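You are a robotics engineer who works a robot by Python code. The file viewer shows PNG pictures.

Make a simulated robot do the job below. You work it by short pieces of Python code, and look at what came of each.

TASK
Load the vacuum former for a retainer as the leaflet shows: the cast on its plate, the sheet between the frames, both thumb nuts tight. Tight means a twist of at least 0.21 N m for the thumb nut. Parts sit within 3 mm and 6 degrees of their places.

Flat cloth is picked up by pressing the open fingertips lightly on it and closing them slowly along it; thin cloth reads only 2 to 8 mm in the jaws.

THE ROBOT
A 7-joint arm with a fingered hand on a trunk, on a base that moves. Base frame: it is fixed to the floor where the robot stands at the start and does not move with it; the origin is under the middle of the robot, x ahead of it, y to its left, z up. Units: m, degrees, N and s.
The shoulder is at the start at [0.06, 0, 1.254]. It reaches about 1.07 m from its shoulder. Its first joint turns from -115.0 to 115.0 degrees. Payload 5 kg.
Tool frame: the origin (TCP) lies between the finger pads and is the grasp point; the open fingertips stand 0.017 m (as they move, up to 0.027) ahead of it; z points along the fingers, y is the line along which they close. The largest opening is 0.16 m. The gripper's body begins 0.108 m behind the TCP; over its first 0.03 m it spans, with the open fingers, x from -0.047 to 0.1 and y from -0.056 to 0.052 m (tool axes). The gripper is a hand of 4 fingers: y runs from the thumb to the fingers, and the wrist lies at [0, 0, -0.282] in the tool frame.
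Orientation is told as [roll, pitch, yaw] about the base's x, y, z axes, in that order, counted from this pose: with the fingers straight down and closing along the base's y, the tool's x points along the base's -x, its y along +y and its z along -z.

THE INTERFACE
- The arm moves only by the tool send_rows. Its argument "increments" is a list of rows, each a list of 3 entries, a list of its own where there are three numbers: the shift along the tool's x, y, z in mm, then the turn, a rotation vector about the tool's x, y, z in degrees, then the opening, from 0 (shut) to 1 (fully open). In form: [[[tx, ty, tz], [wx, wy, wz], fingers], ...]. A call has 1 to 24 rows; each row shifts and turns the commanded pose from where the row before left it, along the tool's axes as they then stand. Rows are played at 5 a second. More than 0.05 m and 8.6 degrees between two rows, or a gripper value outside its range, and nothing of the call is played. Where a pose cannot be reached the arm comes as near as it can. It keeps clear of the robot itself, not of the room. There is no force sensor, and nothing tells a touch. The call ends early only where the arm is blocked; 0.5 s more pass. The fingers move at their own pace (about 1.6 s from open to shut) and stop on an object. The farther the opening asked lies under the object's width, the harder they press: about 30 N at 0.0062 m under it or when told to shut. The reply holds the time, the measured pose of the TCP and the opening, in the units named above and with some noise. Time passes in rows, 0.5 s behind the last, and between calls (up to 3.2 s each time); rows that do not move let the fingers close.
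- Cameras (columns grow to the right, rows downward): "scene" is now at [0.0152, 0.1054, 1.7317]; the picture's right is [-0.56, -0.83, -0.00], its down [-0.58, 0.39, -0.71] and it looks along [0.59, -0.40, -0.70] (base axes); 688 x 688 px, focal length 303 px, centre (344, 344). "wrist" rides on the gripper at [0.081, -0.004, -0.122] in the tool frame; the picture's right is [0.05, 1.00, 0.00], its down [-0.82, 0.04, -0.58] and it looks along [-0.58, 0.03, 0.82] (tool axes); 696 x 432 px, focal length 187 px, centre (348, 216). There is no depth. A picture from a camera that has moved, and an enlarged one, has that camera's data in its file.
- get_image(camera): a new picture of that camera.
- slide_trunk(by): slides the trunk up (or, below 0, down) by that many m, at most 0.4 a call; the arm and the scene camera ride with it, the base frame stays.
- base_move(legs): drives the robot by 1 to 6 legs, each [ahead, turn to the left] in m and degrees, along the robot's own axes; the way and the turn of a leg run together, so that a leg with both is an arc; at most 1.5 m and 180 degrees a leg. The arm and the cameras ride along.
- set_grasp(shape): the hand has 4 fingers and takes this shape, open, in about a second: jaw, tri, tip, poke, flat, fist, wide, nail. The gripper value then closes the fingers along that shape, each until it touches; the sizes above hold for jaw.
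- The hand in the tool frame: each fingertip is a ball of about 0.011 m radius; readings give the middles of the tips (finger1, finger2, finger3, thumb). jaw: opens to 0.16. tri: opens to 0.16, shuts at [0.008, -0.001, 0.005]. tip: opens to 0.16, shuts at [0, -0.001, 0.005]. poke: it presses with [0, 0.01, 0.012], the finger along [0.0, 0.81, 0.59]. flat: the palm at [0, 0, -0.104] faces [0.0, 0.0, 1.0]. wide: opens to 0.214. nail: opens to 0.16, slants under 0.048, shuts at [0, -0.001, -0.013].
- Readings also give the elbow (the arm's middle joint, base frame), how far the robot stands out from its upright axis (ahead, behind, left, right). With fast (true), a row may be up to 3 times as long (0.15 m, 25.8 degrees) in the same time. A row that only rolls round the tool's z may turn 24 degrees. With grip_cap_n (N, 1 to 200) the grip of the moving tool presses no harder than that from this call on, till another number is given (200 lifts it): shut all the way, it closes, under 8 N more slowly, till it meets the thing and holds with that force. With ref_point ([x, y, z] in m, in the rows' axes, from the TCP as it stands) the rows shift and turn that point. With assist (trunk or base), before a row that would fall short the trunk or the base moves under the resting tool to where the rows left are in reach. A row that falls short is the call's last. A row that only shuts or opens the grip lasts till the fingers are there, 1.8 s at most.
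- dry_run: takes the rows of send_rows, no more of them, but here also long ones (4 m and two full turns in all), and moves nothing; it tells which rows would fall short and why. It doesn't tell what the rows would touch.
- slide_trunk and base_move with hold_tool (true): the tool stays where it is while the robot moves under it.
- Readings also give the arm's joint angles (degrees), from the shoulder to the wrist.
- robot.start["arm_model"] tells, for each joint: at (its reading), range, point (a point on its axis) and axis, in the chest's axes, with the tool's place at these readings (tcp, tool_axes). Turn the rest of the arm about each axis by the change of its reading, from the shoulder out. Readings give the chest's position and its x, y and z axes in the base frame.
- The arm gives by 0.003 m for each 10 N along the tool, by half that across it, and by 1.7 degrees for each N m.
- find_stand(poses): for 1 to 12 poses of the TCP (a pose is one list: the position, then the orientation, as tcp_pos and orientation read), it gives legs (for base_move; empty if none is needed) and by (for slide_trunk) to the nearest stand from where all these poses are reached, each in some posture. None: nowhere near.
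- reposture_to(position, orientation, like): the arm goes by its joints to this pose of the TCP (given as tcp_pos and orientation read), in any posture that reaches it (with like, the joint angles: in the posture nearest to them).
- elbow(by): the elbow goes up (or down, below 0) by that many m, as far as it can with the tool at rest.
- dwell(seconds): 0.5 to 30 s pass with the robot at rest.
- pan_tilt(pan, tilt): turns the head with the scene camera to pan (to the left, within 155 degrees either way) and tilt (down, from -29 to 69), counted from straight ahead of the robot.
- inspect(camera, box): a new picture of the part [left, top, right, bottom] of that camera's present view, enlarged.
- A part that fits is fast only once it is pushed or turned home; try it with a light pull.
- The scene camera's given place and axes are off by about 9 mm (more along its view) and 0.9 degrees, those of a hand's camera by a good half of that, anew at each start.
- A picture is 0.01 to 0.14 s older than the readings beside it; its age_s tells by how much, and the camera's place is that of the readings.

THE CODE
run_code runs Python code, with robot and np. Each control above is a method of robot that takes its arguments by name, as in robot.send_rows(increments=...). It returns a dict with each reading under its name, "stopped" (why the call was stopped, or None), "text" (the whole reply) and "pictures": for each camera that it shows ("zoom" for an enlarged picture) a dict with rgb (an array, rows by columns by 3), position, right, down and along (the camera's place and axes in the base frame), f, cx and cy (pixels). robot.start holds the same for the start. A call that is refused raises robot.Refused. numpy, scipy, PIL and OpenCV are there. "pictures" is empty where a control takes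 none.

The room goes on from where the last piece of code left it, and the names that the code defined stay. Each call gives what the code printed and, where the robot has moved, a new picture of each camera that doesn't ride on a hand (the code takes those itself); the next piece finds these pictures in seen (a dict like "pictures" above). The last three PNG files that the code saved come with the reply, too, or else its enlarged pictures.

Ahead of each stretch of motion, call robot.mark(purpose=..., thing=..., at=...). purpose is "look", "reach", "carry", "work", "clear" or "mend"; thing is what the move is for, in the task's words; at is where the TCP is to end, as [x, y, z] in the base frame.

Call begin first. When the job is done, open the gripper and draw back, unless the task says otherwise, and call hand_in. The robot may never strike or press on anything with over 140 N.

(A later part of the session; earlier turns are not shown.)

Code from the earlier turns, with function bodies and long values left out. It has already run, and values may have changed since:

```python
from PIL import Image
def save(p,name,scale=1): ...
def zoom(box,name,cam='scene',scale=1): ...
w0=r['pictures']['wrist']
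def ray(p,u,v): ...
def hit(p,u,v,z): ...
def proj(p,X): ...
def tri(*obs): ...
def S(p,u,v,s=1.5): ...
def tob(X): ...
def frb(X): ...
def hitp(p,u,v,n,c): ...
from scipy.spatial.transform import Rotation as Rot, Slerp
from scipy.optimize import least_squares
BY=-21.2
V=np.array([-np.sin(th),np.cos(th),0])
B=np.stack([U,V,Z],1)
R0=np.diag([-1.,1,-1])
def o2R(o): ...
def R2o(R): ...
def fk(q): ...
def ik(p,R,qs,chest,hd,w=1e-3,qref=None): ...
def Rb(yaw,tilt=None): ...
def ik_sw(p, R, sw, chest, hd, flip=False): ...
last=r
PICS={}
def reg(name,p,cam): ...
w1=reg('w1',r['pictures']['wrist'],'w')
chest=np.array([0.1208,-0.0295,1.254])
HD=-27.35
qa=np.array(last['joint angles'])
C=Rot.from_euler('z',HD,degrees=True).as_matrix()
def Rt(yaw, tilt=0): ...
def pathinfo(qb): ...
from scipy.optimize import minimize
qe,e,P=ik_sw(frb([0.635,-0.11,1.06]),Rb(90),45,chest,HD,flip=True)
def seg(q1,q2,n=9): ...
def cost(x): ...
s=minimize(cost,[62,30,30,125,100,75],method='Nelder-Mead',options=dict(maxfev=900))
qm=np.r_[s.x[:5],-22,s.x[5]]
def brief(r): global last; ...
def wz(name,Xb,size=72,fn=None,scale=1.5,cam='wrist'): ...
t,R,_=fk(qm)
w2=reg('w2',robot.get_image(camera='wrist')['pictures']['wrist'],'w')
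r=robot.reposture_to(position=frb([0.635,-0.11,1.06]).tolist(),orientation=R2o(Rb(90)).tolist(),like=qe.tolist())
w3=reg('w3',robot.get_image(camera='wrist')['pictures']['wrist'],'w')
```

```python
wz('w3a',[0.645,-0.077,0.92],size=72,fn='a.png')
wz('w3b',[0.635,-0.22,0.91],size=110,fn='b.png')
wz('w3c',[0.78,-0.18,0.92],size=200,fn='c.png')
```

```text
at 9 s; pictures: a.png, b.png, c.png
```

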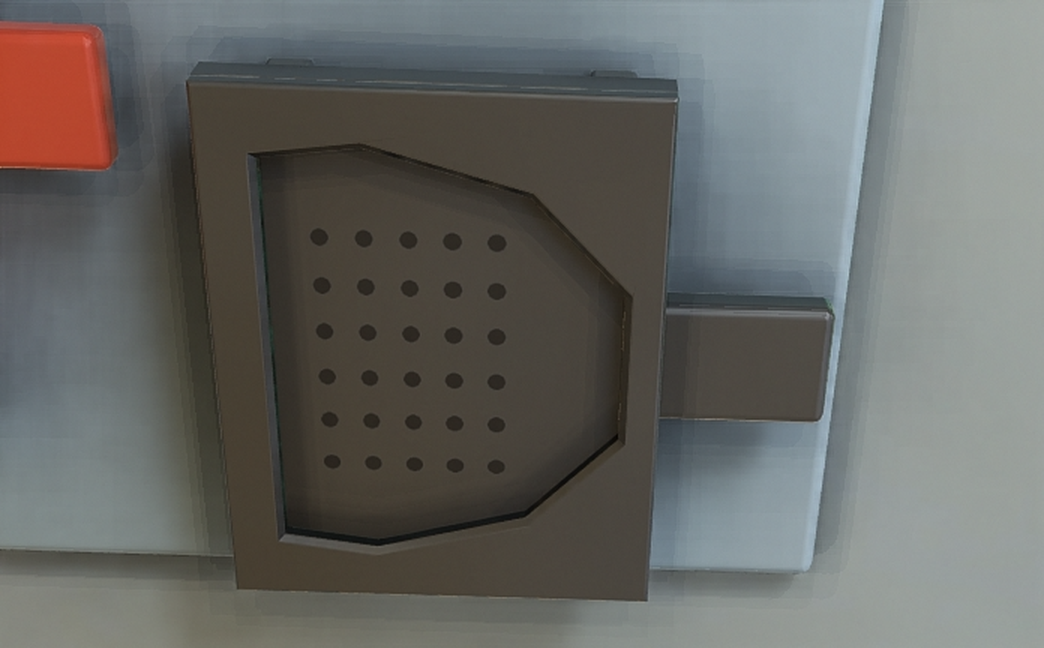

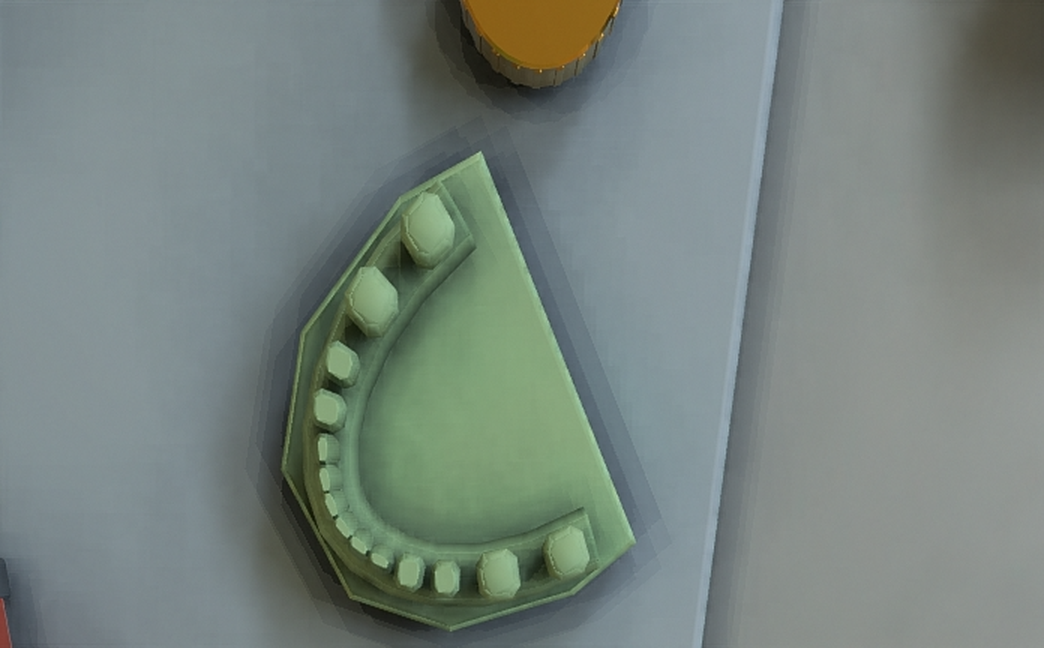

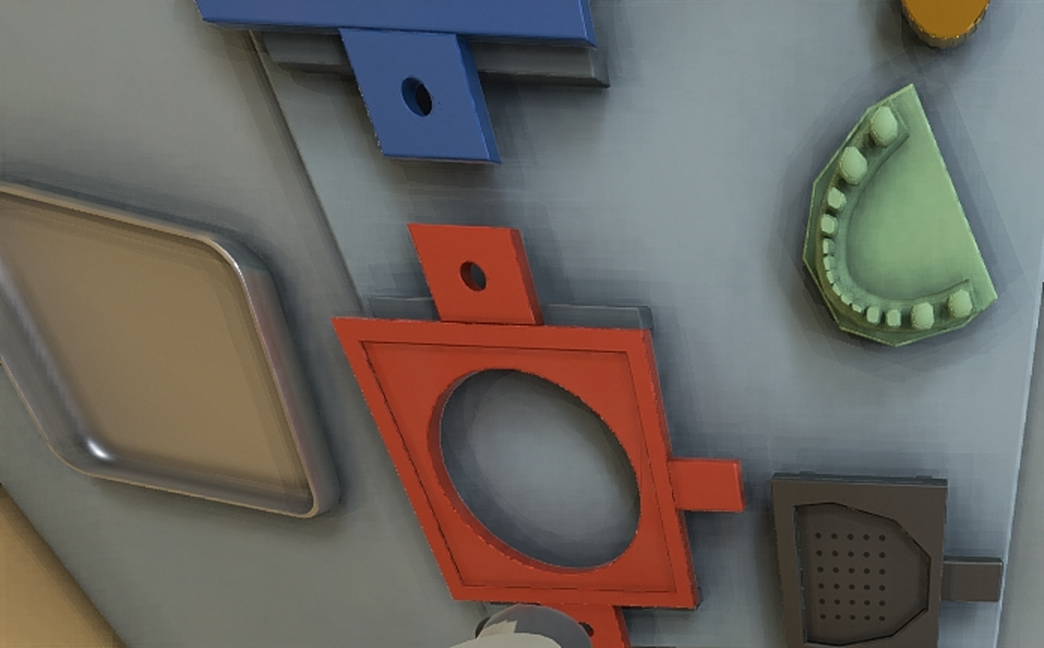

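```python
import cv2
from scipy import ndimage as ndi
def blob(p,u,v,rad,ch=None):
    im=np.asarray(p['rgb']).astype(float);g=im.mean(2) if ch is None else im[...,ch]
    for it in range(3):
        yy,xx=np.mgrid[:g.shape[0],:g.shape[1]];d=np.hypot(xx+.5-u,yy+.5-v)
        bg=np.median(g[(d>rad*1.35)&(d<rad*1.35+2)]);lo=np.percentile(g[d<rad*0.8],70)
        w=np.clip((bg-g)/(bg-lo+1e-6),0,1);w=np.clip((w-0.3)/0.4,0,1)*(d<rad*1.35)
        u,v=((xx+.5)*w).sum()/w.sum(),((yy+.5)*w).sum()/w.sum()
    return u,v
OBS={}
def ob(pt,pic,u,v,rad=None,ch=None,s=1.5,sig=None):
    u,v=u/s,v/s
    if rad:
        u2,v2=blob(PICS[pic],u,v,rad/s,ch)
        if np.hypot(u2-u,v2-v)<2.5: u,v=u2,v2
        else: print('far',pt,pic,u2-u,v2-v)
    OBS.setdefault(pt,{})[pic]=(u,v,sig or (0.5 if rad else 0.9))
for pt,ch,L in [('redL',0,[('sz0',201,456,10),('wz0',686,449,6),('wz1',345,311,8),('A2',156,435,12)]),
 ('redR',0,[('sz0',514,398,10),('wz0',522,411,6),('wz1',126,261,8),('A2',487,231,11),('A3',65,456,11),('w2b',324,289,12),('w3c',473,275,15)]),
 ('blueL',2,[('sz0',613,380,10),('wz0',465,398,6),('wz1',51,244,8),('A2',585,171,11),('A3',163,395,11),('w2a',405,601,12),('w2b',301,166,12)]),
 ('blueR',2,[('wz0',282,357,6),('A3',443,222,11),('w2a',332,221,12)]),
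 ('nutR',0,[('wz0',427,236,8),('A3',615,532,12),('w2a',772,317,15)]),
 ('nutL',0,[('wz0',501,256,8),('wz1',98,53,10),('A2',930,384,12),('A3',508,608,12),('w2a',805,488,14),('w2b',701,53,14)]),
 ('dBR',None,[('w3a',319,237,9),('A2',461,565,4),('sz0',387,630,3.5),('w2b',661,587,5),('w3c',818,535,3.5)]),
 ('dFR',None,[('w3a',497,243,9),('A2',510,618,4),('sz0',406,683,3.5),('w2b',745,605,5),('w3c',882,537,3.5)]),
 ('dBL',None,[('w3a',332,461,9),('A2',361,634,4),('sz0',291,650,3.5),('w3c',821,616,3.5)]),
 ('dFL',None,[('w3a',496,466,9),('A2',408,690,4),('sz0',308,703,3.5),('w3c',881,618,3.5)]),
 ('vBL',None,[('A1',505,675,11),('sz1',645,621,7),('wz1',527,486,5)]),
 ('vBR',None,[('A1',591,629,11),('sz1',706,612,7),('wz1',490,478,5)]),
 ('vC',None,[('A1',563,679,11),('sz1',678,636,7),('wz1',521,473,5)]),
 ('vFL',None,[('A1',535,730,11),('wz1',552,468,5)]),('vFR',None,[('A1',621,684,11),('wz1',514,459,5)])]:
    for pic,u,v,rad in L: ob(pt,pic,u,v,rad,ch)
for pt,L in {'blueL':[('w3c',416,95)],'pBR':[('w3a',187,83),('A2',489,488),('sz0',433,584),('w2b',594,513)],'pFR':[('w3a',678,101),('A2',620,627),('sz0',487,715),('w2b',819,543)],'pBL':[('w3a',237,588),('A2',267,637),('sz0',222,624)],'pFL':[('w3a',647,600),('A2',391,785),('sz0',264,763)],
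 'rBR':[('A2',374,168),('sz0',446,322),('w2b',220,319),('w3c',332,318)],'rFR':[('A2',542,337),('sz0',522,489),('w2b',457,340),('w3c',647,331)],'rBL':[('A2',114,321),('sz0',206,364),('w2b',275,600),('w3c',453,599)],'rFL':[('A2',277,509),('sz0',266,540),('w3c',696,609)],
 'bBR':[('A3',330,172),('sz0',832,256),('w2a',236,281)],'bBL':[('A3',111,302),('sz0',603,295),('w2a',289,561),('w2b',187,128)],'bFL':[('A3',283,458),('sz0',688,459),('w2a',520,562),('w2b',417,128)],'bFR':[('A3',505,316),('w2a',461,239)],
 'shB':[('A3',604,215),('w2a',396,202),('wz0',292,388)],'shF':[('A3',785,352),('wz0',333,308)],
 'cR':[('w3b',481,152),('A3',441,631),('sz0',761,636)],'cL':[('w3b',635,543),('A3',382,780),('sz0',659,728)],
 'postR':[('A1',698,434),('sz1',810,494)],'postL':[('A1',244,661),('sz1',494,537)],'pinR':[('A1',634,571),('sz1',745,584)],'pinL':[('A1',431,678),('sz1',601,605)]}.items():
    for pic,u,v in L: ob(pt,pic,u,v)
ob('postR','wz1',445,586,sig=1.5);ob('pinR','wz1',456,487,sig=1.5);ob('pinL','wz1',545,507,sig=1.5)
FIRST={'sz0','sz1','wz0','wz1'}
def Rc(p):
    M=np.stack([p['right'],p['down'],p['along']],1).astype(float);u_,_,vt=np.linalg.svd(M);return u_@vt
CAL={'w':np.zeros(6),'s':np.zeros(6)}
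def fix(p,cal=None):
    e=(cal or CAL)[p['cam']];R=Rc(p);R2=R@Rot.from_rotvec(e[3:]).as_matrix()
    q=dict(p);q['position']=np.array(p['position'])+R@e[:3];q['right'],q['down'],q['along']=R2.T;return q
def bundle(verbose=True):
    names=[n for n in OBS if len(OBS[n])>1];pics=sorted({k for n in names for k in OBS[n]})
    X0=np.array([tri(*[(fix(PICS[k]),*o[:2]) for k,o in OBS[n].items()])[0] for n in names])
    def f(x,det=False):
        cal={'w':x[:6],'s':x[6:12]};X=x[15:].reshape(-1,3);F={k:fix(PICS[k],cal) for k in pics}
        Rz=Rot.from_euler('z',x[14]).as_matrix();res=[];D=[]
        for n,Xi in zip(names,X):
            for k,(u,v,sg) in OBS[n].items():
                Xk=Rz@Xi+[x[12],x[13],0] if k in FIRST else Xi
                e=proj(F[k],Xk)-[u,v];res+=list(e/sg);D.append((n,k,e))
        if det:return D
        return np.r_[res,x[:3]/0.004,x[3:6]/0.008,x[6:9]/0.007,x[9:12]/0.012,x[12:14]/0.001,x[14]/0.001]
    s=least_squares(f,np.r_[CAL['w'],CAL['s'],0,0,0,X0.ravel()],loss='soft_l1',f_scale=1.5,x_scale=1e-3)
    CAL['w'],CAL['s']=s.x[:6],s.x[6:12];cov=np.sqrt(np.diag(np.linalg.inv(s.jac.T@s.jac)))
    global PTS;PTS={n:tob(X) for n,X in zip(names,s.x[15:].reshape(-1,3))}
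    if verbose:
        print('w',s.x[:3]*1e3,np.degrees(s.x[3:6]),'sd',cov[:3]*1e3);print('s',s.x[6:9]*1e3,np.degrees(s.x[9:12]),'sd',cov[6:9]*1e3);print('base',s.x[12:15]*1e3,'rms',np.sqrt(np.mean(s.fun**2)))
        for i,n in enumerate(names): print(n,PTS[n],(cov[15+3*i:18+3*i]*1e3).round(1))
        print([(n,k,e.round(1)) for n,k,e in f(s.x,True) if np.abs(e).max()>1.5])
bundle()
```

```text
w [-2.6277  0.769  -1.6247] [ 0.1508  0.2042 -0.1766] sd [2.073  0.625  0.8545]
s [ -0.2859   6.7758 -11.3958] [ 0.0697 -0.6446  0.3862] sd [1.8963 1.9628 2.7831]
base [-1.2609 -0.9222  0.3088] rms 0.7011881498006044
redL [ 0.8051 -0.0297  0.9075] [3.3 0.9 2.2]
redR [ 0.808  -0.1787  0.9082] [3.2 0.3 2. ]
blueL [ 0.8092 -0.2271  0.9081] [3.3 0.3 2. ]
blueR [ 0.8125 -0.3762  0.9082] [3.5 1.1 2.1]
nutR [ 0.6388 -0.3228  0.9022] [2.4 0.8 1.9]
nutL [ 0.6376 -0.2674  0.9019] [2.4 0.6 1.9]
dBR [ 0.6828 -0.0858  0.9067] [2.4 0.7 1.8]
dFR [ 0.6526 -0.0865  0.9068] [2.2 0.6 1.8]
dBL [ 0.6818 -0.0433  0.9066] [2.4 0.9 1.8]
dFL [ 0.6516 -0.0441  0.9068] [2.2 0.8 1.8]
vBL [0.9037 0.1612 0.9399] [4.  2.  2.3]
vBR [0.9031 0.1308 0.9399] [4.  1.9 2.3]
vC [0.8886 0.1463 0.9397] [3.9 1.9 2.3]
vFL [0.8737 0.1617 0.9397] [3.8 2.  2.4]
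vFR [0.8731 0.1315 0.9398] [3.8 1.8 2.3]
pBR [ 0.7025 -0.1108  0.9097] [2.5 0.6 1.9]
pFR [ 0.6241 -0.1129  0.9086] [2.1 0.6 1.9]
pBL [ 0.7002 -0.017   0.9099] [2.5 1.1 1.9]
pFL [ 0.6219 -0.0191  0.9105] [2.  1.  1.9]
rBR [ 0.8663 -0.1618  0.9094] [3.7 0.5 2.2]
rFR [ 0.7483 -0.165   0.9091] [2.9 0.5 2.1]
rBL [ 0.8643 -0.0434  0.9091] [3.5 1.  2.1]
rFL [ 0.7441 -0.0463  0.9109] [2.8 1.  2.1]
bBR [ 0.8711 -0.3592  0.9075] [4.  1.2 2.5]
bBL [ 0.8693 -0.2412  0.907 ] [3.8 0.5 2.2]
bFL [ 0.7502 -0.2437  0.9087] [3.  0.5 2. ]
bFR [ 0.754  -0.3624  0.9058] [3.3 1.2 2.4]
shB [ 0.7106 -0.379   0.9872] [3.  1.2 1.8]
shF [ 0.6098 -0.38    0.9907] [2.5 1.7 2.1]
cR [ 0.647  -0.2412  0.9016] [2.4 0.4 1.9]
cL [ 0.6104 -0.1835  0.8996] [2.1 0.4 1.9]
postR [0.8878 0.0716 1.0164] [4.1 1.6 2.2]
postL [0.8924 0.2209 1.0151] [6.8 2.8 5.4]
pinR [0.9139 0.1093 0.9454] [4.3 1.9 2.6]
pinL [0.915  0.1816 0.9451] [4.3 2.2 2.7]
[('dBL', 'w3c', array([2.9, 0.7])), ('pFR', 'w3a', array([ 0.4, -1.5])), ('pFR', 'A2', array([-1.7,  0.1])), ('pFR', 'sz0', array([-0.1,  3.2])), ('pFR', 'w2b', array([-1.6,  2.6])), ('rFR', 'w3c', array([-3.5, -0.4])), ('shF', 'wz0', array([ 1.5, -1.3])), ('cL', 'A3', array([-1.5,  0.1]))]
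at 9 s; pictures: none, as the robot has not moved
```

```python
def T2(*L):
    X,e=tri(*[(fix(PICS[k]),u/1.5,v/1.5) for k,u,v in L]);return tob(X),e
def H(k,u,v,z,s=1.5): return tob(hit(fix(PICS[k]),u/s,v/s,z))
def Hp(k,u,v,axis,c,s=1.5): return tob(hitp(fix(PICS[k]),u/s,v/s,B[:,axis],c))
print('tab R',T2(('w3a',833,313),('A2',582,750),('sz0',419,795)))
print('tab L',T2(('w3a',822,420),('A2',531,785),('sz0',371,805)))
print('plate bottom BR',Hp('w3a',197,63,1,-0.1108),'FR',Hp('w3a',677,79,1,-0.1129),Hp('A2',619,642,0,0.6241))
print('tab bottom',Hp('w3a',826,297,1,-0.0765),Hp('A2',583,762,0,0.597))
print('mat',T2(('w3a',808,571),('A2',441,905)),T2(('A3',832,518),('w2a',872,44)))
pk=[(246,153),(362,143),(535,193),(633,297),(626,443),(529,524),(380,552),(279,542)]
pc=np.mean([PTS[k] for k in('pBR','pFR','pBL','pFL')],0);print(pc)
def rz(a): return Rot.from_euler('z',a,degrees=True).as_matrix()
print((np.array([H('w3a',*q,0.9098) for q in pk])-pc)@rz(1.4))
print((np.array([H('w3a',*q,0.9098) for q in [(187,83),(678,101),(237,588),(647,600)]])-pc)@rz(1.4))
print((np.array([PTS[k] for k in('dBR','dFR','dBL','dFL')])-pc)@rz(1.4))
reg('h1',zoom([255,320,345,420],'a.png',scale=1.5),'s')
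wz('f1',tob(last['tcp_pos'])+[0.09,0,0],size=120,fn='b.png')
wz('f2',tob(last['tcp_pos'])+[-0.09,0,0],size=160,fn='c.png')
```

```text
tab R (array([ 0.5937, -0.0771,  0.906 ]), [0.2, 0.5, 0.4])
tab L (array([ 0.5931, -0.0567,  0.9067]), [0.4, 1.0, 0.7])
plate bottom BR [ 0.7033 -0.1108  0.8974] FR [ 0.6238 -0.1129  0.8971] [ 0.6241 -0.1125  0.8995]
tab bottom [ 0.5937 -0.0765  0.897 ] [ 0.597  -0.0775  0.893 ]
mat (array([ 0.5875, -0.0131,  0.8865]), [0.2, 0.2]) (array([ 0.5978, -0.4026,  0.8853]), [0.4, 0.4])
[ 0.6622 -0.065   0.9097]
[[ 0.0307 -0.0362  0.0001]
 [ 0.0118 -0.0385  0.0001]
 [-0.0164 -0.0312  0.0001]
 [-0.0335 -0.0138  0.0001]
 [-0.0336  0.0139  0.0001]
 [-0.0163  0.0313  0.0001]
 [ 0.0117  0.0383  0.0001]
 [ 0.0305  0.0367  0.0001]]
[[ 0.0392 -0.047   0.0001]
 [-0.0391 -0.047   0.0001]
 [ 0.0393  0.0471  0.0001]
 [-0.0393  0.0472  0.0001]]
[[ 0.0201 -0.0213 -0.003 ]
 [-0.0101 -0.0213 -0.0029]
 [ 0.0202  0.0211 -0.0031]
 [-0.0101  0.0211 -0.0029]]
at 9 s; pictures: a.png, b.png, c.png
```

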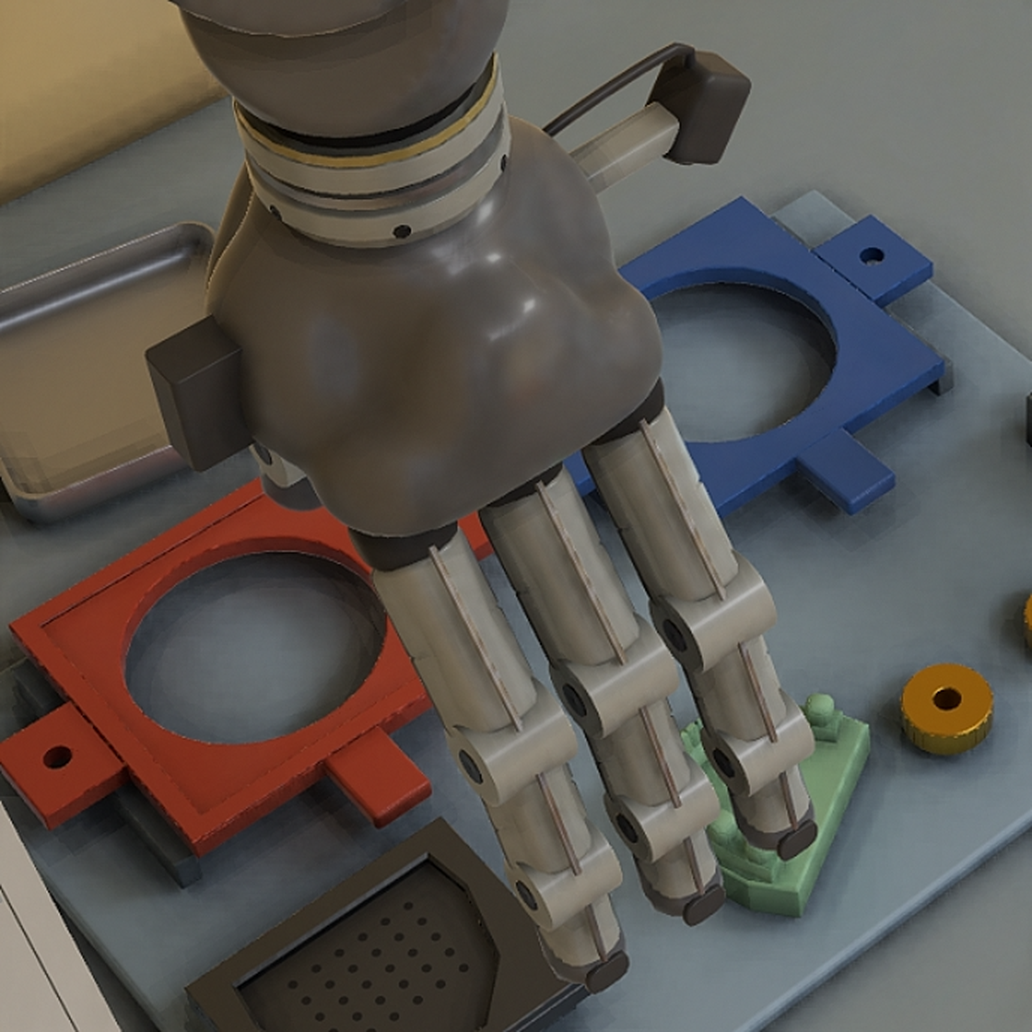

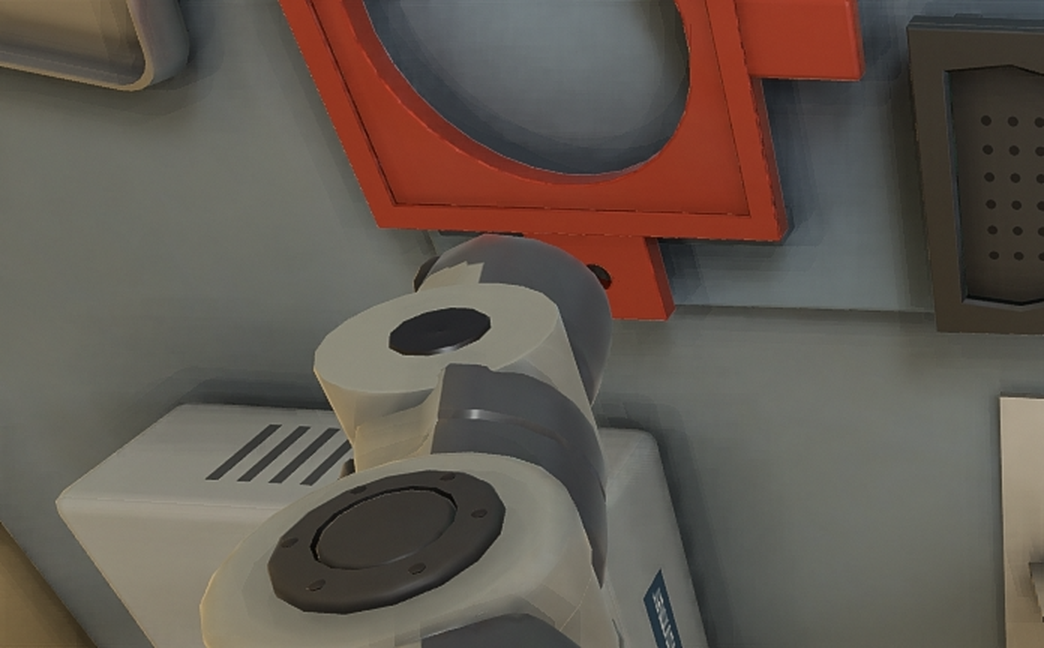

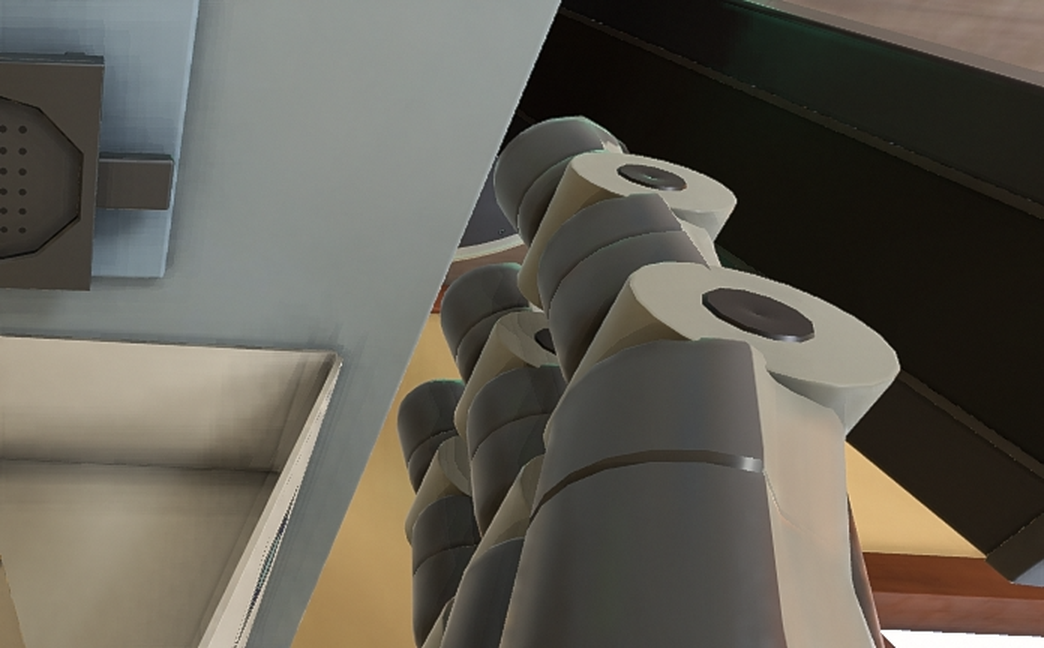

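```python
L3=zoom([170,428,226,484],'a.png',scale=1.5)
L2=zoom([132,466,172,506],'b.png',scale=1.5)
A4=reg('A4',zoom([160,360,230,430],'c.png',scale=1.5),'s')
```

```text
at 9 s; pictures: a.png, b.png, c.png
```

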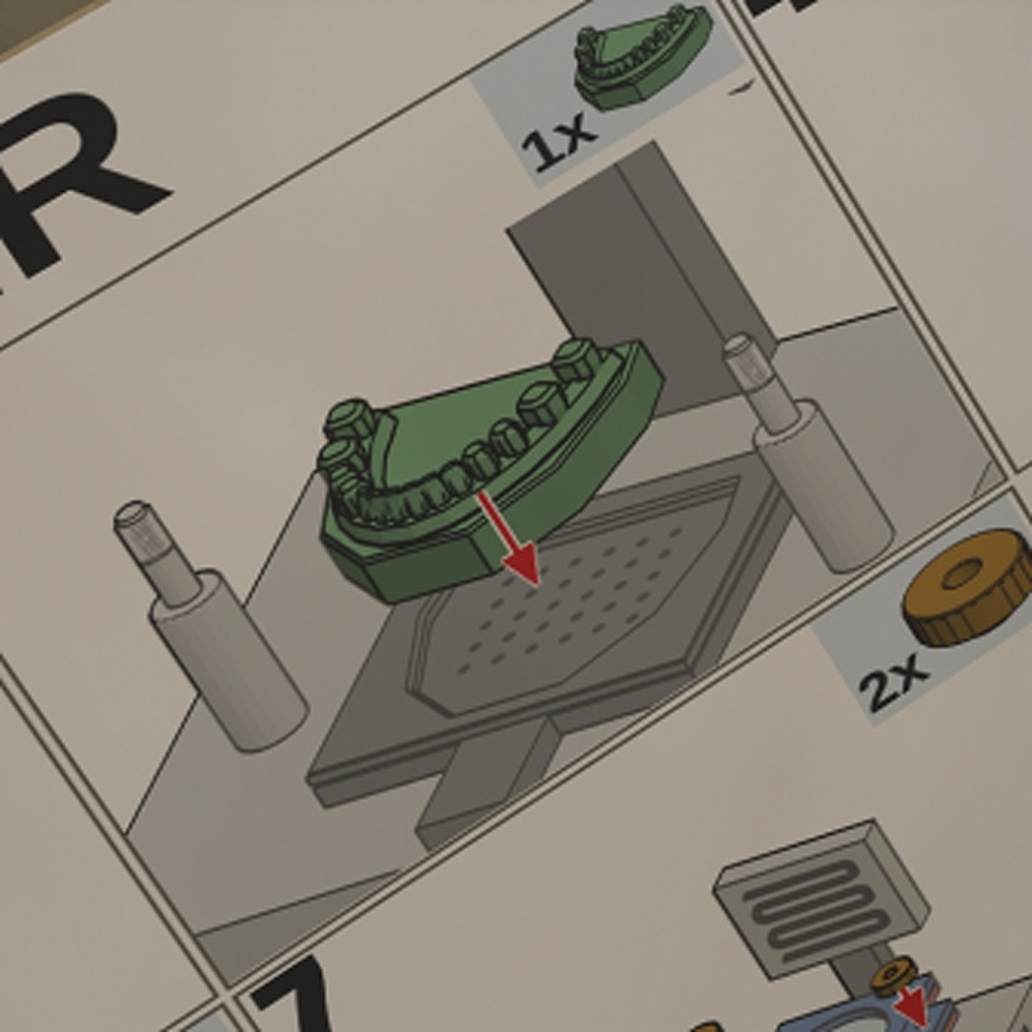

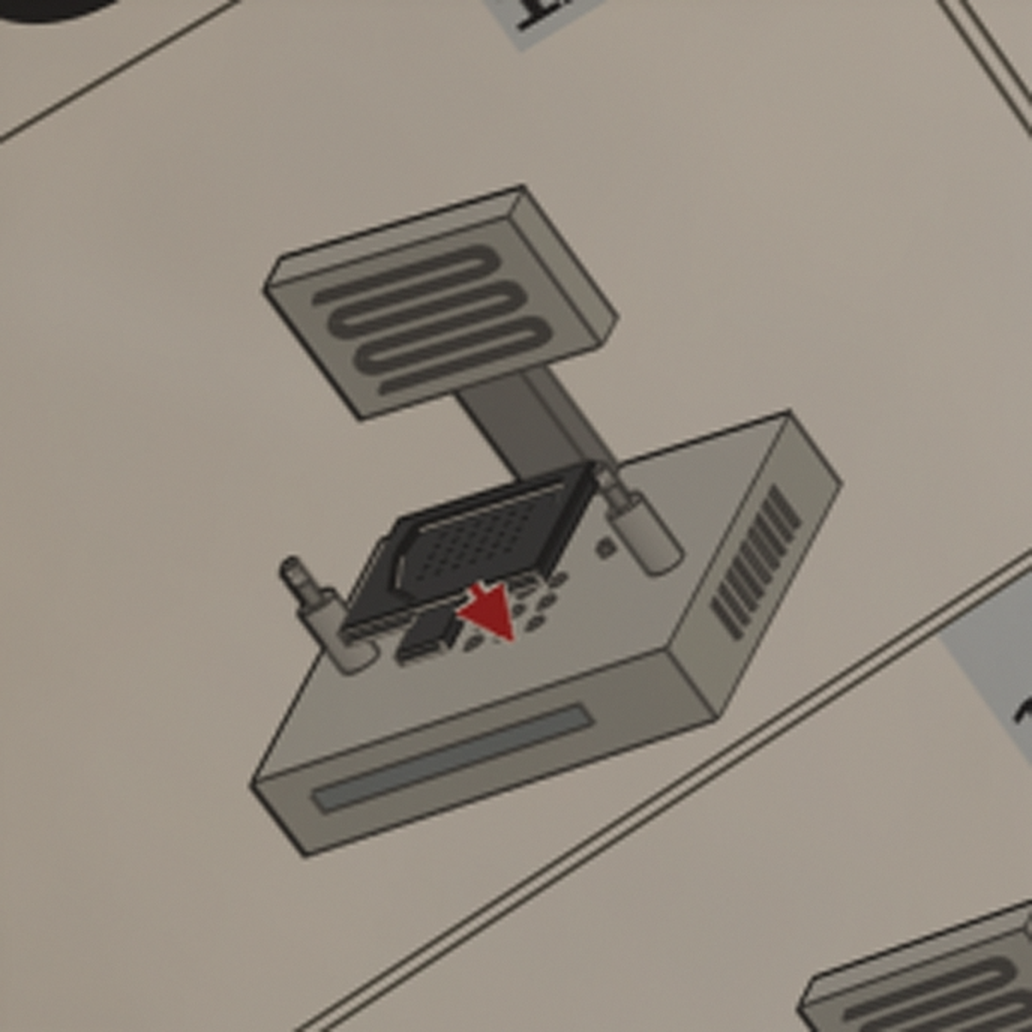

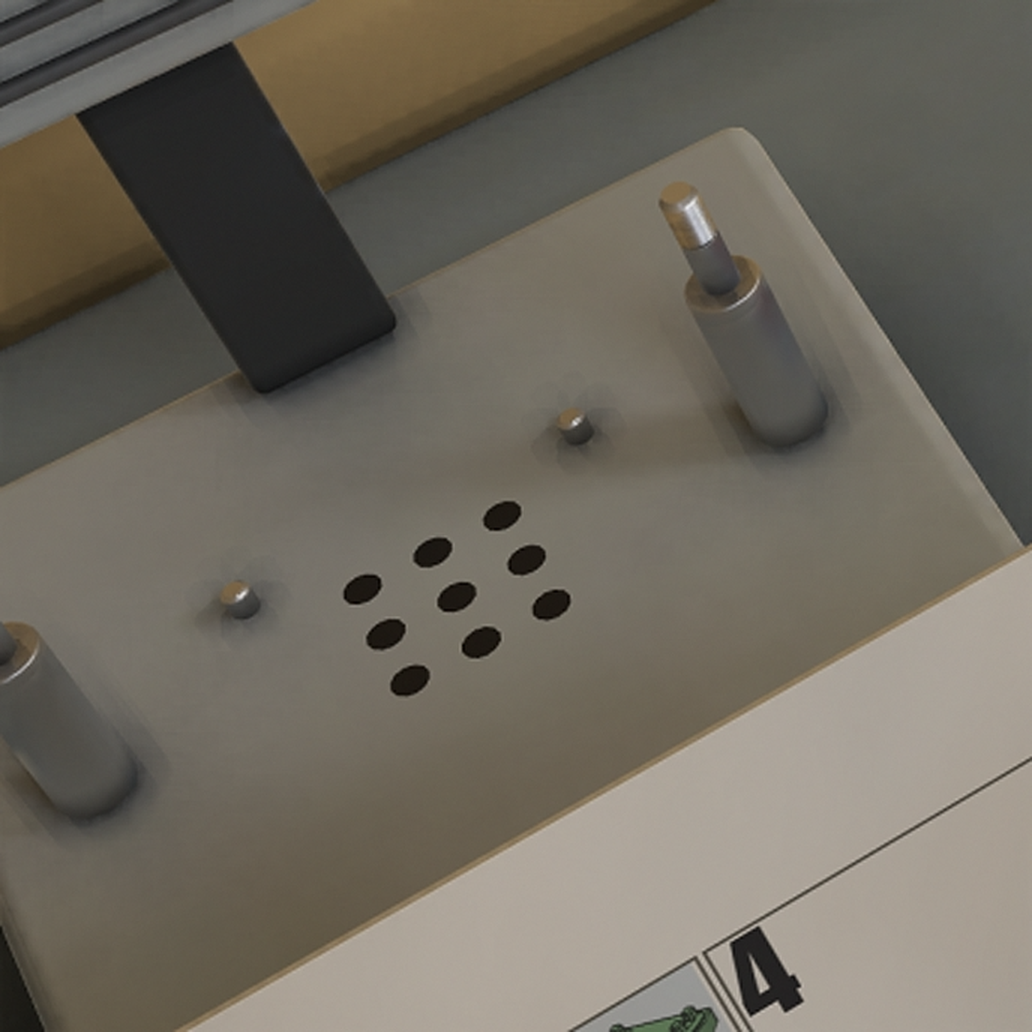

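```python
FP=[((0,.075,0),(272,726)),((0,-.075,0),(861,549))]
PP=[((-.039,.047,.012),(306,776)),((-.039,-.047,.012),(686,659)),((-.039,.047,0),(326,808)),((-.01,.0212,.009),(464,668)),((-.01,-.0212,.009),(634,617)),((.02,-.0212,.009),(675,533)),((.0306,-.0364,.012),(741,476)),((-.069,.011,.009),(416,830)),((-.069,-.011,.009),(505,802)),((-.039,-.011,.009),(547,718))]
def f(x):
    Pm=np.r_[x[:11],1].reshape(3,4);res=[]
    L=FP+[((0,.075,x[13]),(185,596)),((0,-.075,x[13]),(786,425)),((0,.075,.0755),(132,514)),((0,-.075,.0755),(738,346))]+[((a+x[11],b+x[12],c),q) for (a,b,c),q in PP]
    for X,q in L:
        h=Pm@np.r_[X,1];res+=list(h[:2]/h[2]-q)
    return np.r_[res,x[8:11]*1.0]
s=least_squares(f,[1400,-4000,-1700,570,-2800,1200,-2700,640,0,0,0,0,0,0.046],x_scale='jac');print(s.x[11:],s.fun.round(1),np.sqrt(np.diag(np.linalg.inv(s.jac.T@s.jac)))[11:]*1.5)
zd=0.9398
print('post bases',H('A4',785,419,zd),H('A4',93,789,zd),'centre',H('A4',456,597,zd))
print('pin bases',H('A4',577,432,zd),H('A4',243,605,zd))
print('shoulder',Hp('A4',723,283,0,0.8872),'thread start',Hp('A4',700,236,0,0.8872),'top',Hp('A4',678,193,0,0.8872))
print('column',H('A4',262,392,zd),H('A4',396,326,zd))
for n,q in dict(BL=(200,438),BR=(541,283),TL=(56,237),TR=(428,76)).items(): print(n,Hp('A1',*q,0,0.960))
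print('heater corners',T2(('A1',541,283),('sz1',754,362),('w3',165,461)),T2(('A1',200,438),('sz1',520,394),('w3',226,513)),T2(('A1',52,228),('sz1',476,215),('w3',130,638)))
```

```text
[-0.0014 -0.0015  0.0466] [-1.2 -0.2  0.8  0.2  0.5 -0.1  0.  -0.3 -0.3 -0.   0.3  0.3  0.9  0.9
  0.   2.5  2.7  2.1 -0.6 -1.  -2.4 -0.3 -0.9 -1.1  0.8  1.6 -1.9  0.2
 -0.9  0.1  2.1 -5.1  0.4 -0.4 -0.2] [0.0005 0.0004 0.0004]
post bases [0.8883 0.0725 0.9398] [0.8903 0.2215 0.9398] centre [0.8887 0.1461 0.9398]
pin bases [0.9152 0.1093 0.9398] [0.9167 0.182  0.9398]
shoulder [0.8872 0.0712 0.9877] thread start [0.8872 0.071  1.0033] top [0.8872 0.071  1.0175]
column [0.9726 0.1591 0.9398] [0.9718 0.1293 0.9398]
BL [0.96   0.2006 1.0497]
BR [0.96   0.0886 1.0467]
TL [0.96   0.2007 1.1452]
TR [0.96   0.0887 1.145 ]
heater corners (array([0.9631, 0.0874, 1.0428]), [1.4, 1.4, 1.3]) (array([0.9666, 0.2007, 1.0423]), [1.5, 1.2, 0.5]) (array([0.9681, 0.2012, 1.1412]), [1.6, 0.5, 1.4])
at 9 s; pictures: none, as the robot has not moved
```

```python
from PIL import ImageDraw
g=ndi.gaussian_filter(np.asarray(L3['rgb']).astype(float).mean(2),0.8)
dark=ndi.gaussian_filter(g,5)-g
def samp(im,P): return ndi.map_coordinates(im,[P[:,1]/1.5-.5,P[:,0]/1.5-.5],order=1)
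def line(a,b,n=25): return np.linspace(a,b,n)
def circ(c,r,a0=0,a1=360,n=30):
    t=np.radians(np.linspace(a0,a1,n));return np.array(c)+np.stack([r*np.cos(t),r*np.sin(t),0*t],1)
def model(x):
    o=np.array([x[11],x[12],0]);h=x[13];r=x[14]
    F=[circ((0,b,0),r,130,290) for b in(.075,-.075)]+[circ((0,b,h),r,100,320) for b in(.075,-.075)]
    a,b=.039,.047
    Pl=[line((-a,b,.012),(-a,-b,.012)),line((-a,b,0),(-a,.015,0)),line((-a,-.014,0),(-a,-.035,0)),line((-a,b,.012),(.0,b,.012)),line((-a,-b,.012),(.03,-b,.012)),line((a,-b+.005,.012),(a,-.005,.012)),line((-a+.01,-b,0),(.025,-b,0))]
    D=np.array([(u_,v_,.009) for u_ in np.linspace(-.01,.02,5) for v_ in np.linspace(-.02125,.02125,6) if not(u_>0.008 and v_>0.01)])
    return F,[p+o for p in Pl],D+o
def pr(x,X):
    h=np.c_[X,np.ones(len(X))]@np.r_[x[:11],1].reshape(3,4).T;return h[:,:2]/h[:,2:]
x=np.r_[s.x,0.008]
for it in range(6):
    F,Pl,D=model(x);tg=[]
    for c in F+Pl:
        p=pr(x,c);t=np.gradient(p,axis=0);n=np.c_[-t[:,1],t[:,0]];n/=np.linalg.norm(n,axis=1)[:,None]
        ds=np.linspace(-4,4,33);v=np.array([samp(dark,p+n*d) for d in ds]);tg.append((p+n*ds[v.argmax(0)][:,None],n))
    pd_=np.array([np.array(blob(L3,*(q/1.5),3.5))*1.5 for q in pr(x,D)])
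    def f(y):
        F,Pl,D=model(y);res=[((pr(y,c)-p)*n).sum(1) for c,(p,n) in zip(F+Pl,tg)]
        return np.r_[np.concatenate(res),(pr(y,D)-pd_).ravel()*1.5,(pr(y,np.array([(0,.075,.0765),(0,-.075,.0765)]))-[(132,514),(738,346)]).ravel()*0.3,y[8:11]]
    s2=least_squares(f,x,x_scale='jac',loss='soft_l1');x=s2.x
print(x[11:],np.sqrt(np.mean(s2.fun**2)))
im=Image.fromarray(L3['rgb']).resize((2064,2064),Image.LANCZOS);d=ImageDraw.Draw(im)
F,Pl,D=model(x)
for c in F+Pl+[D]:
    for q in pr(x,c)*2: d.ellipse([q[0]-1.5,q[1]-1.5,q[0]+1.5,q[1]+1.5],fill=(255,0,0))
im.crop((200,600,1900,1750)).save('a.png')
```

```text
[-0.0006 -0.0004  0.0493  0.0078] 1.3480998921301537
at 9 s; pictures: a.png
```

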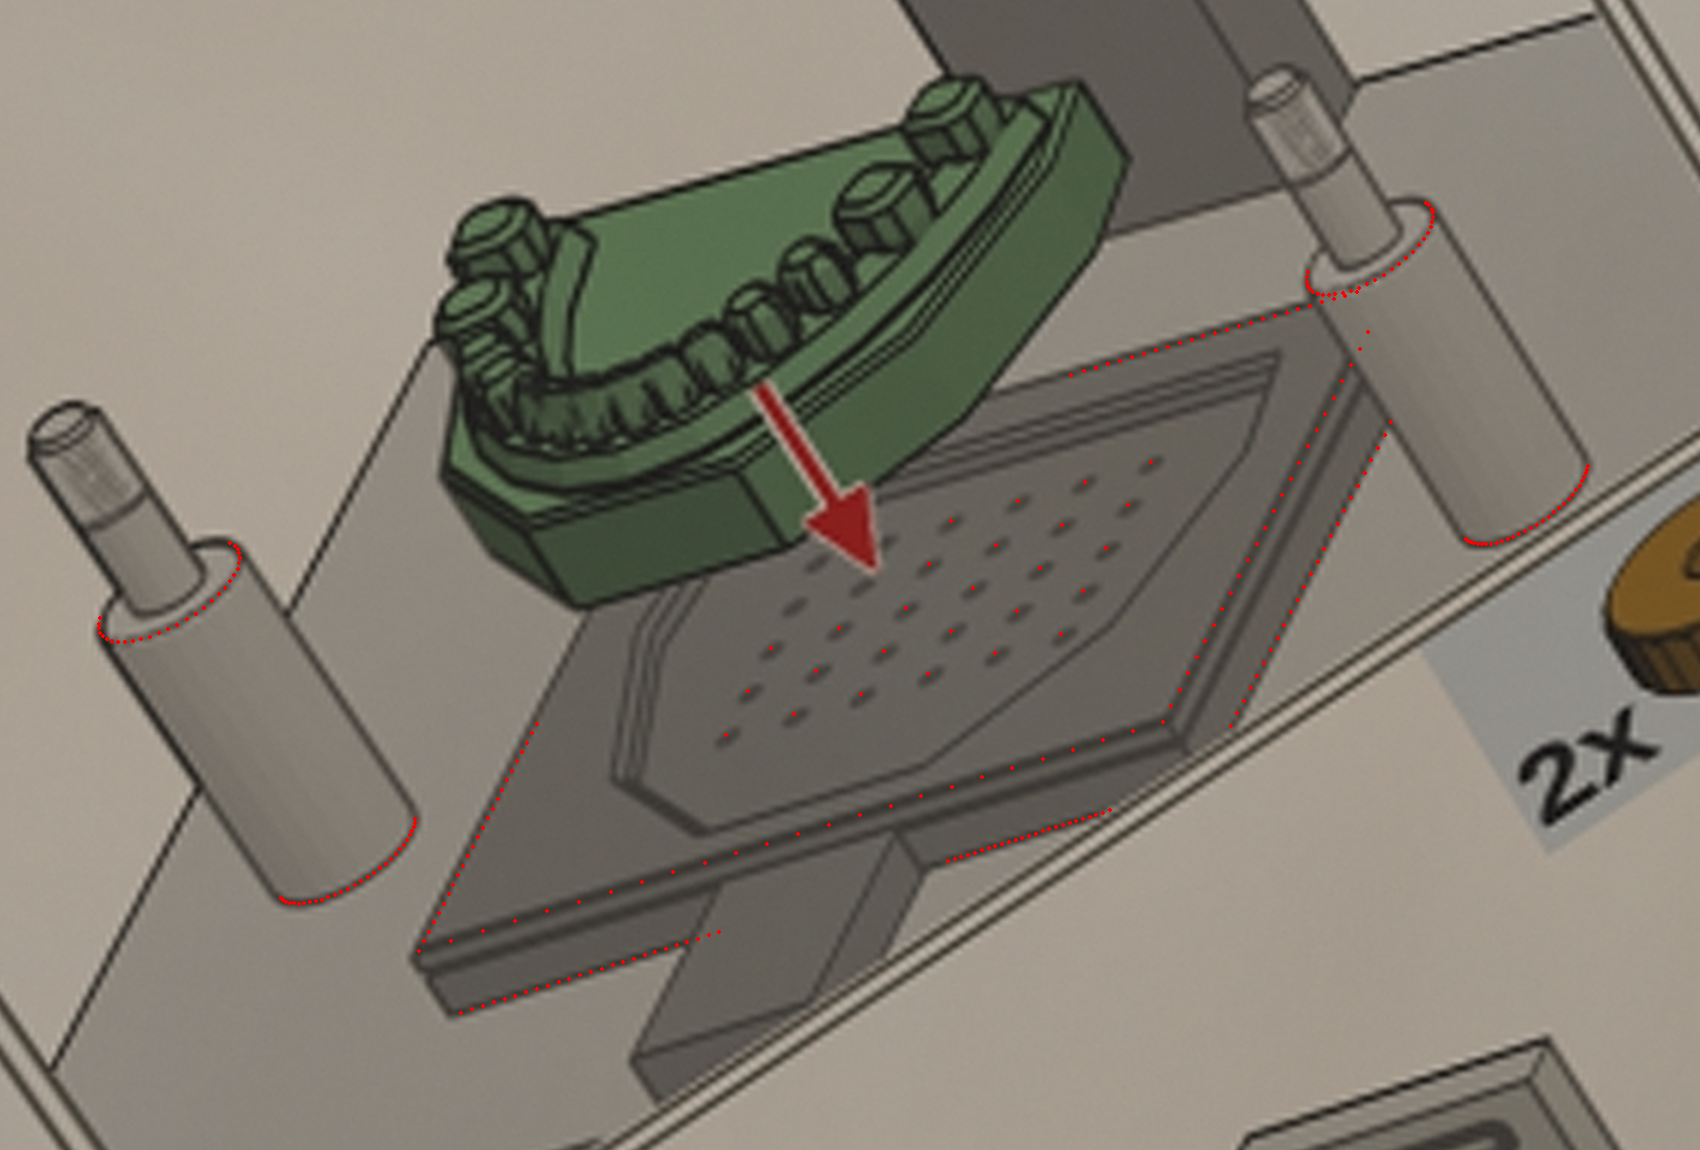

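```python
P_=[];O_=[];Cp=[]
for i in range(25):
    r=robot.get_image(camera='wrist');p=r['pictures']['wrist'];Cp.append(p['position'])
    if 'tcp_pos' in r: P_.append(r['tcp_pos']);O_.append(r['orientation'])
print(r.keys(),np.std(Cp,0))
if P_: print(np.mean(P_,0),np.std(P_,0),np.mean(O_,0),np.std(O_,0))
print('w0',R0.T@(w0['position']-np.array([-0.0241,-0.4639,1.2266])),'\n',R0.T@Rc(w0))
Rw=o2R(np.mean(O_,0)) if O_ else Rb(90);pw=np.mean(P_,0) if P_ else frb([0.635,-0.11,1.06])
print('w3',Rw.T@(p['position']-pw),'\n',Rw.T@Rc(p))
```

```text
dict_keys(['stopped', 'text', 'taken', 'pictures']) [0. 0. 0.]
w0 [ 0.0805 -0.0034 -0.1224] 
 [[ 0.052  -0.8162 -0.5754]
 [ 0.9986  0.0426  0.0297]
 [ 0.0003 -0.5762  0.8173]]
w3 [ 0.0791 -0.0057 -0.1236] 
 [[ 0.0562 -0.8159 -0.5754]
 [ 0.9984  0.0444  0.0345]
 [-0.0026 -0.5765  0.8171]]
at 9 s; pictures: none, as the robot has not moved
```

```python
print('leaflet foot',H('w3',480,325,0.884),H('w3',624,331,0.884))
sc=fix(reg('s3',robot.get_image(camera='scene')['pictures']['scene'],'s'))
print('leaflet BR',tob(hit(sc,293,480,0.886)),'TR',tob(tri((sc,246,389),(fix(PICS['sz1']),970/1.5,603/1.5))[0]),tob(hitp(sc,246,389,V,0.03)))
for n,q in dict(a=(146,352),b=(165,381),c=(196,471),d=(212,316)).items(): print('box',Hp('h1',*q,0,0.635+(0.012 if n in'ad' else -0.012))-[0.635,-0.109,1.06])
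PAIRS=[(np.array([-0.0242,-0.4632,1.2266]),[-0.1,0,0],w0),(np.array([-0.116,-0.4313,1.2273]),[0,0,-27.4],w1),(frb([0.5508,-0.3786,1.1257]),[-34.3,22.6,39.7],w2),(frb([0.6349,-0.1091,1.0606]),[0.1,0.1,69.1],w3)]
def updTC():
    global TCt,TCR
    TCt=np.mean([o2R(o).T@(p['position']-t) for t,o,p in PAIRS],0);TCR=Rot.from_matrix(np.array([o2R(o).T@Rc(p) for t,o,p in PAIRS])).mean().as_matrix()
updTC();print(TCt,[ (o2R(o).T@(p['position']-t)).round(4) for t,o,p in PAIRS])
def pose_of(p):
    R=Rc(p)@TCR.T;return np.array(p['position'])-R@TCt,R
def now():
    return pose_of(robot.get_image(camera='wrist')['pictures']['wrist'])
GRIP=1.0
def plan(wps,start=None,v=0.04,w=7.5,blend=0.03,vend=0.008,acc=0.012,g0=None):
    # wps: (pos in bench axes, R, grip or None); smooth path, eased
    p0,Rs=start or now();P=[p0]+[frb(a[0]) for a in wps];RR=[Rs]+[a[1] for a in wps];G=[GRIP if g0 is None else g0]
    for a in wps:G.append(G[-1] if a[2] is None else a[2])
    L=[max(np.linalg.norm(P[i+1]-P[i]),np.degrees(Rot.from_matrix(RR[i+1]@RR[i].T).magnitude())/w*v,1e-5) for i in range(len(wps))]
    Sx=np.r_[0,np.cumsum(L)];sl=Slerp(Sx,Rot.from_matrix(np.array(RR)));P=np.array(P)
    ss=[0];st=0
    while ss[-1]<Sx[-1]-1e-9:
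        rem=Sx[-1]-ss[-1];st=min(v,st+acc,max(vend,np.sqrt(vend**2+2*acc*0.6*rem)-acc*0.6));ss.append(ss[-1]+st)
    ss=np.array(ss)*Sx[-1]/ss[-1];rows=[];pp,Rp=p0,Rs;tr=[]
    for s_ in ss[1:]:
        h=min(blend,s_,Sx[-1]-s_);k=np.clip(s_+np.linspace(-h,h,9),0,Sx[-1])
        p=np.array([np.interp(k,Sx,P[:,j]).mean() for j in range(3)]);R=sl(k).mean().as_matrix();g=float(np.interp(min(s_,Sx[-1]),Sx,G))
        rows.append([(Rp.T@(p-pp)*1000).round(2).tolist(),Rot.from_matrix(Rp.T@R).as_rotvec(degrees=True).round(3).tolist(),round(g,4)]);pp,Rp=p,R;tr.append(tob(p))
    return rows,np.array(tr)
def send(rows,**k):
    global GRIP
    for i in range(0,len(rows),24):
        r=robot.send_rows(increments=rows[i:i+24],**k);GRIP=rows[i:i+24][-1][2]
        if r['stopped']: print('STOPPED',r['stopped'],r['text']);break
    brief(r);p=robot.get_image(camera='wrist')['pictures']['wrist'];PAIRS.append((np.array(r['tcp_pos']),r['orientation'],p));t,R=pose_of(p)
    print(' actual',tob(t),(R2o(R)-[0,0,BY]).round(2),'tips',r['fingertips']);return r
def mark(purpose,thing,pb): robot.mark(purpose=purpose,thing=thing,at=[round(float(x),3) for x in frb(pb)])
def dry(rows):
    for i in range(0,min(len(rows),24),24): print(robot.dry_run(increments=rows[i:i+24])['text'])
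rows,tr=plan([([0.6464,-0.0654,0.99],Rb(91.4),0.77),([0.6464,-0.0654,0.945],Rb(91.4),0.77)]);print(tr);dry(rows)
```

```text
leaflet foot [0.6844 0.0265 0.884 ] [0.4926 0.0252 0.884 ]
leaflet BR [0.492  0.0292 0.886 ] TR [0.6383 0.0275 1.1485] [0.6261 0.03   1.1627]
box [0.012  0.067  0.1559]
box [-0.012   0.0727  0.1695]
box [-0.012   0.0714  0.1384]
box [0.012  0.0496 0.1561]
[ 0.0804 -0.0039 -0.1223] [array([ 0.0804, -0.0043, -0.1224]), array([ 0.0804, -0.0016, -0.122 ]), array([ 0.0806, -0.0045, -0.122 ]), array([ 0.0802, -0.0052, -0.1229])]
[[ 0.6376 -0.103   1.0515]
 [ 0.6404 -0.0912  1.0322]
 [ 0.6437 -0.0769  1.0077]
 [ 0.6455 -0.0693  0.9873]
 [ 0.6463 -0.066   0.9714]
 [ 0.6464 -0.0654  0.9602]
 [ 0.6464 -0.0654  0.9526]
 [ 0.6464 -0.0654  0.945 ]]
every row is in reach
fingertips at the last pose, as now bent (base frame): [[0.483, -0.293, 0.938], [0.493, -0.264, 0.938], [0.504, -0.236, 0.938], [0.664, -0.327, 0.94]]
at 9 s; pictures: scene
```

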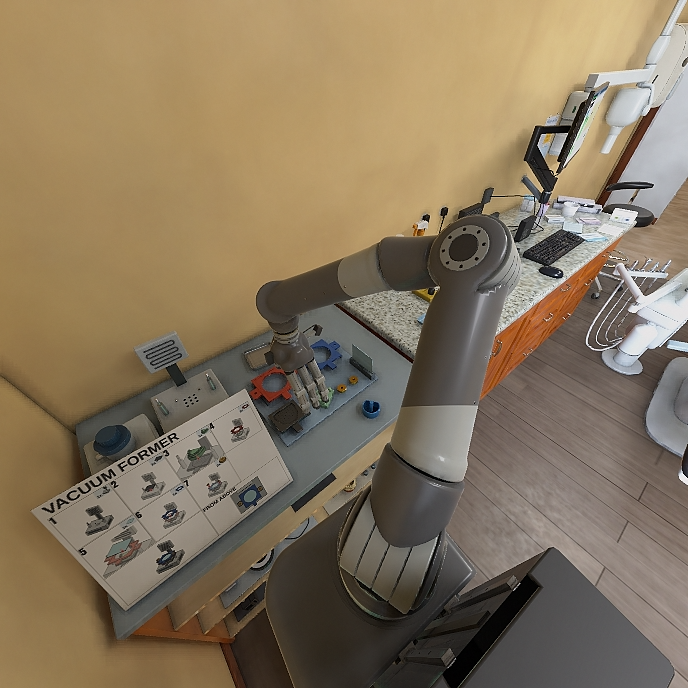

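```python
mark('reach','plate',[0.6464,-0.0654,0.915])
r=send(rows)
w4=reg('w4',robot.get_image(camera='wrist')['pictures']['wrist'],'w');save(w4,'a.png',1.5)
wz('w4a',[0.65,-0.065,0.91],size=130,fn='b.png')
wz('s4a',[0.65,-0.065,0.95],size=100,fn='c.png',cam='scene')
```

```text
t 11.1 tcp_b [ 0.646  -0.0677  0.9431] ori [-0.2, 0.0, 70.1] w 0.1234 q [52.3, 55.3, 60.7, 118.0, 129.5, -59.9, 56.8] elb [ 0.38 -0.25  1.46] chz 1.254 stop None
 actual [ 0.6472 -0.0672  0.9444] [-0.24 -0.03 91.34] tips [[0.0299, 0.0719, 0.0069], [0.0004, 0.0718, 0.0066], [-0.0297, 0.0719, 0.0076], [0.0002, -0.0732, 0.0042]]
at 11 s; pictures: scene, a.png, b.png, c.png
```

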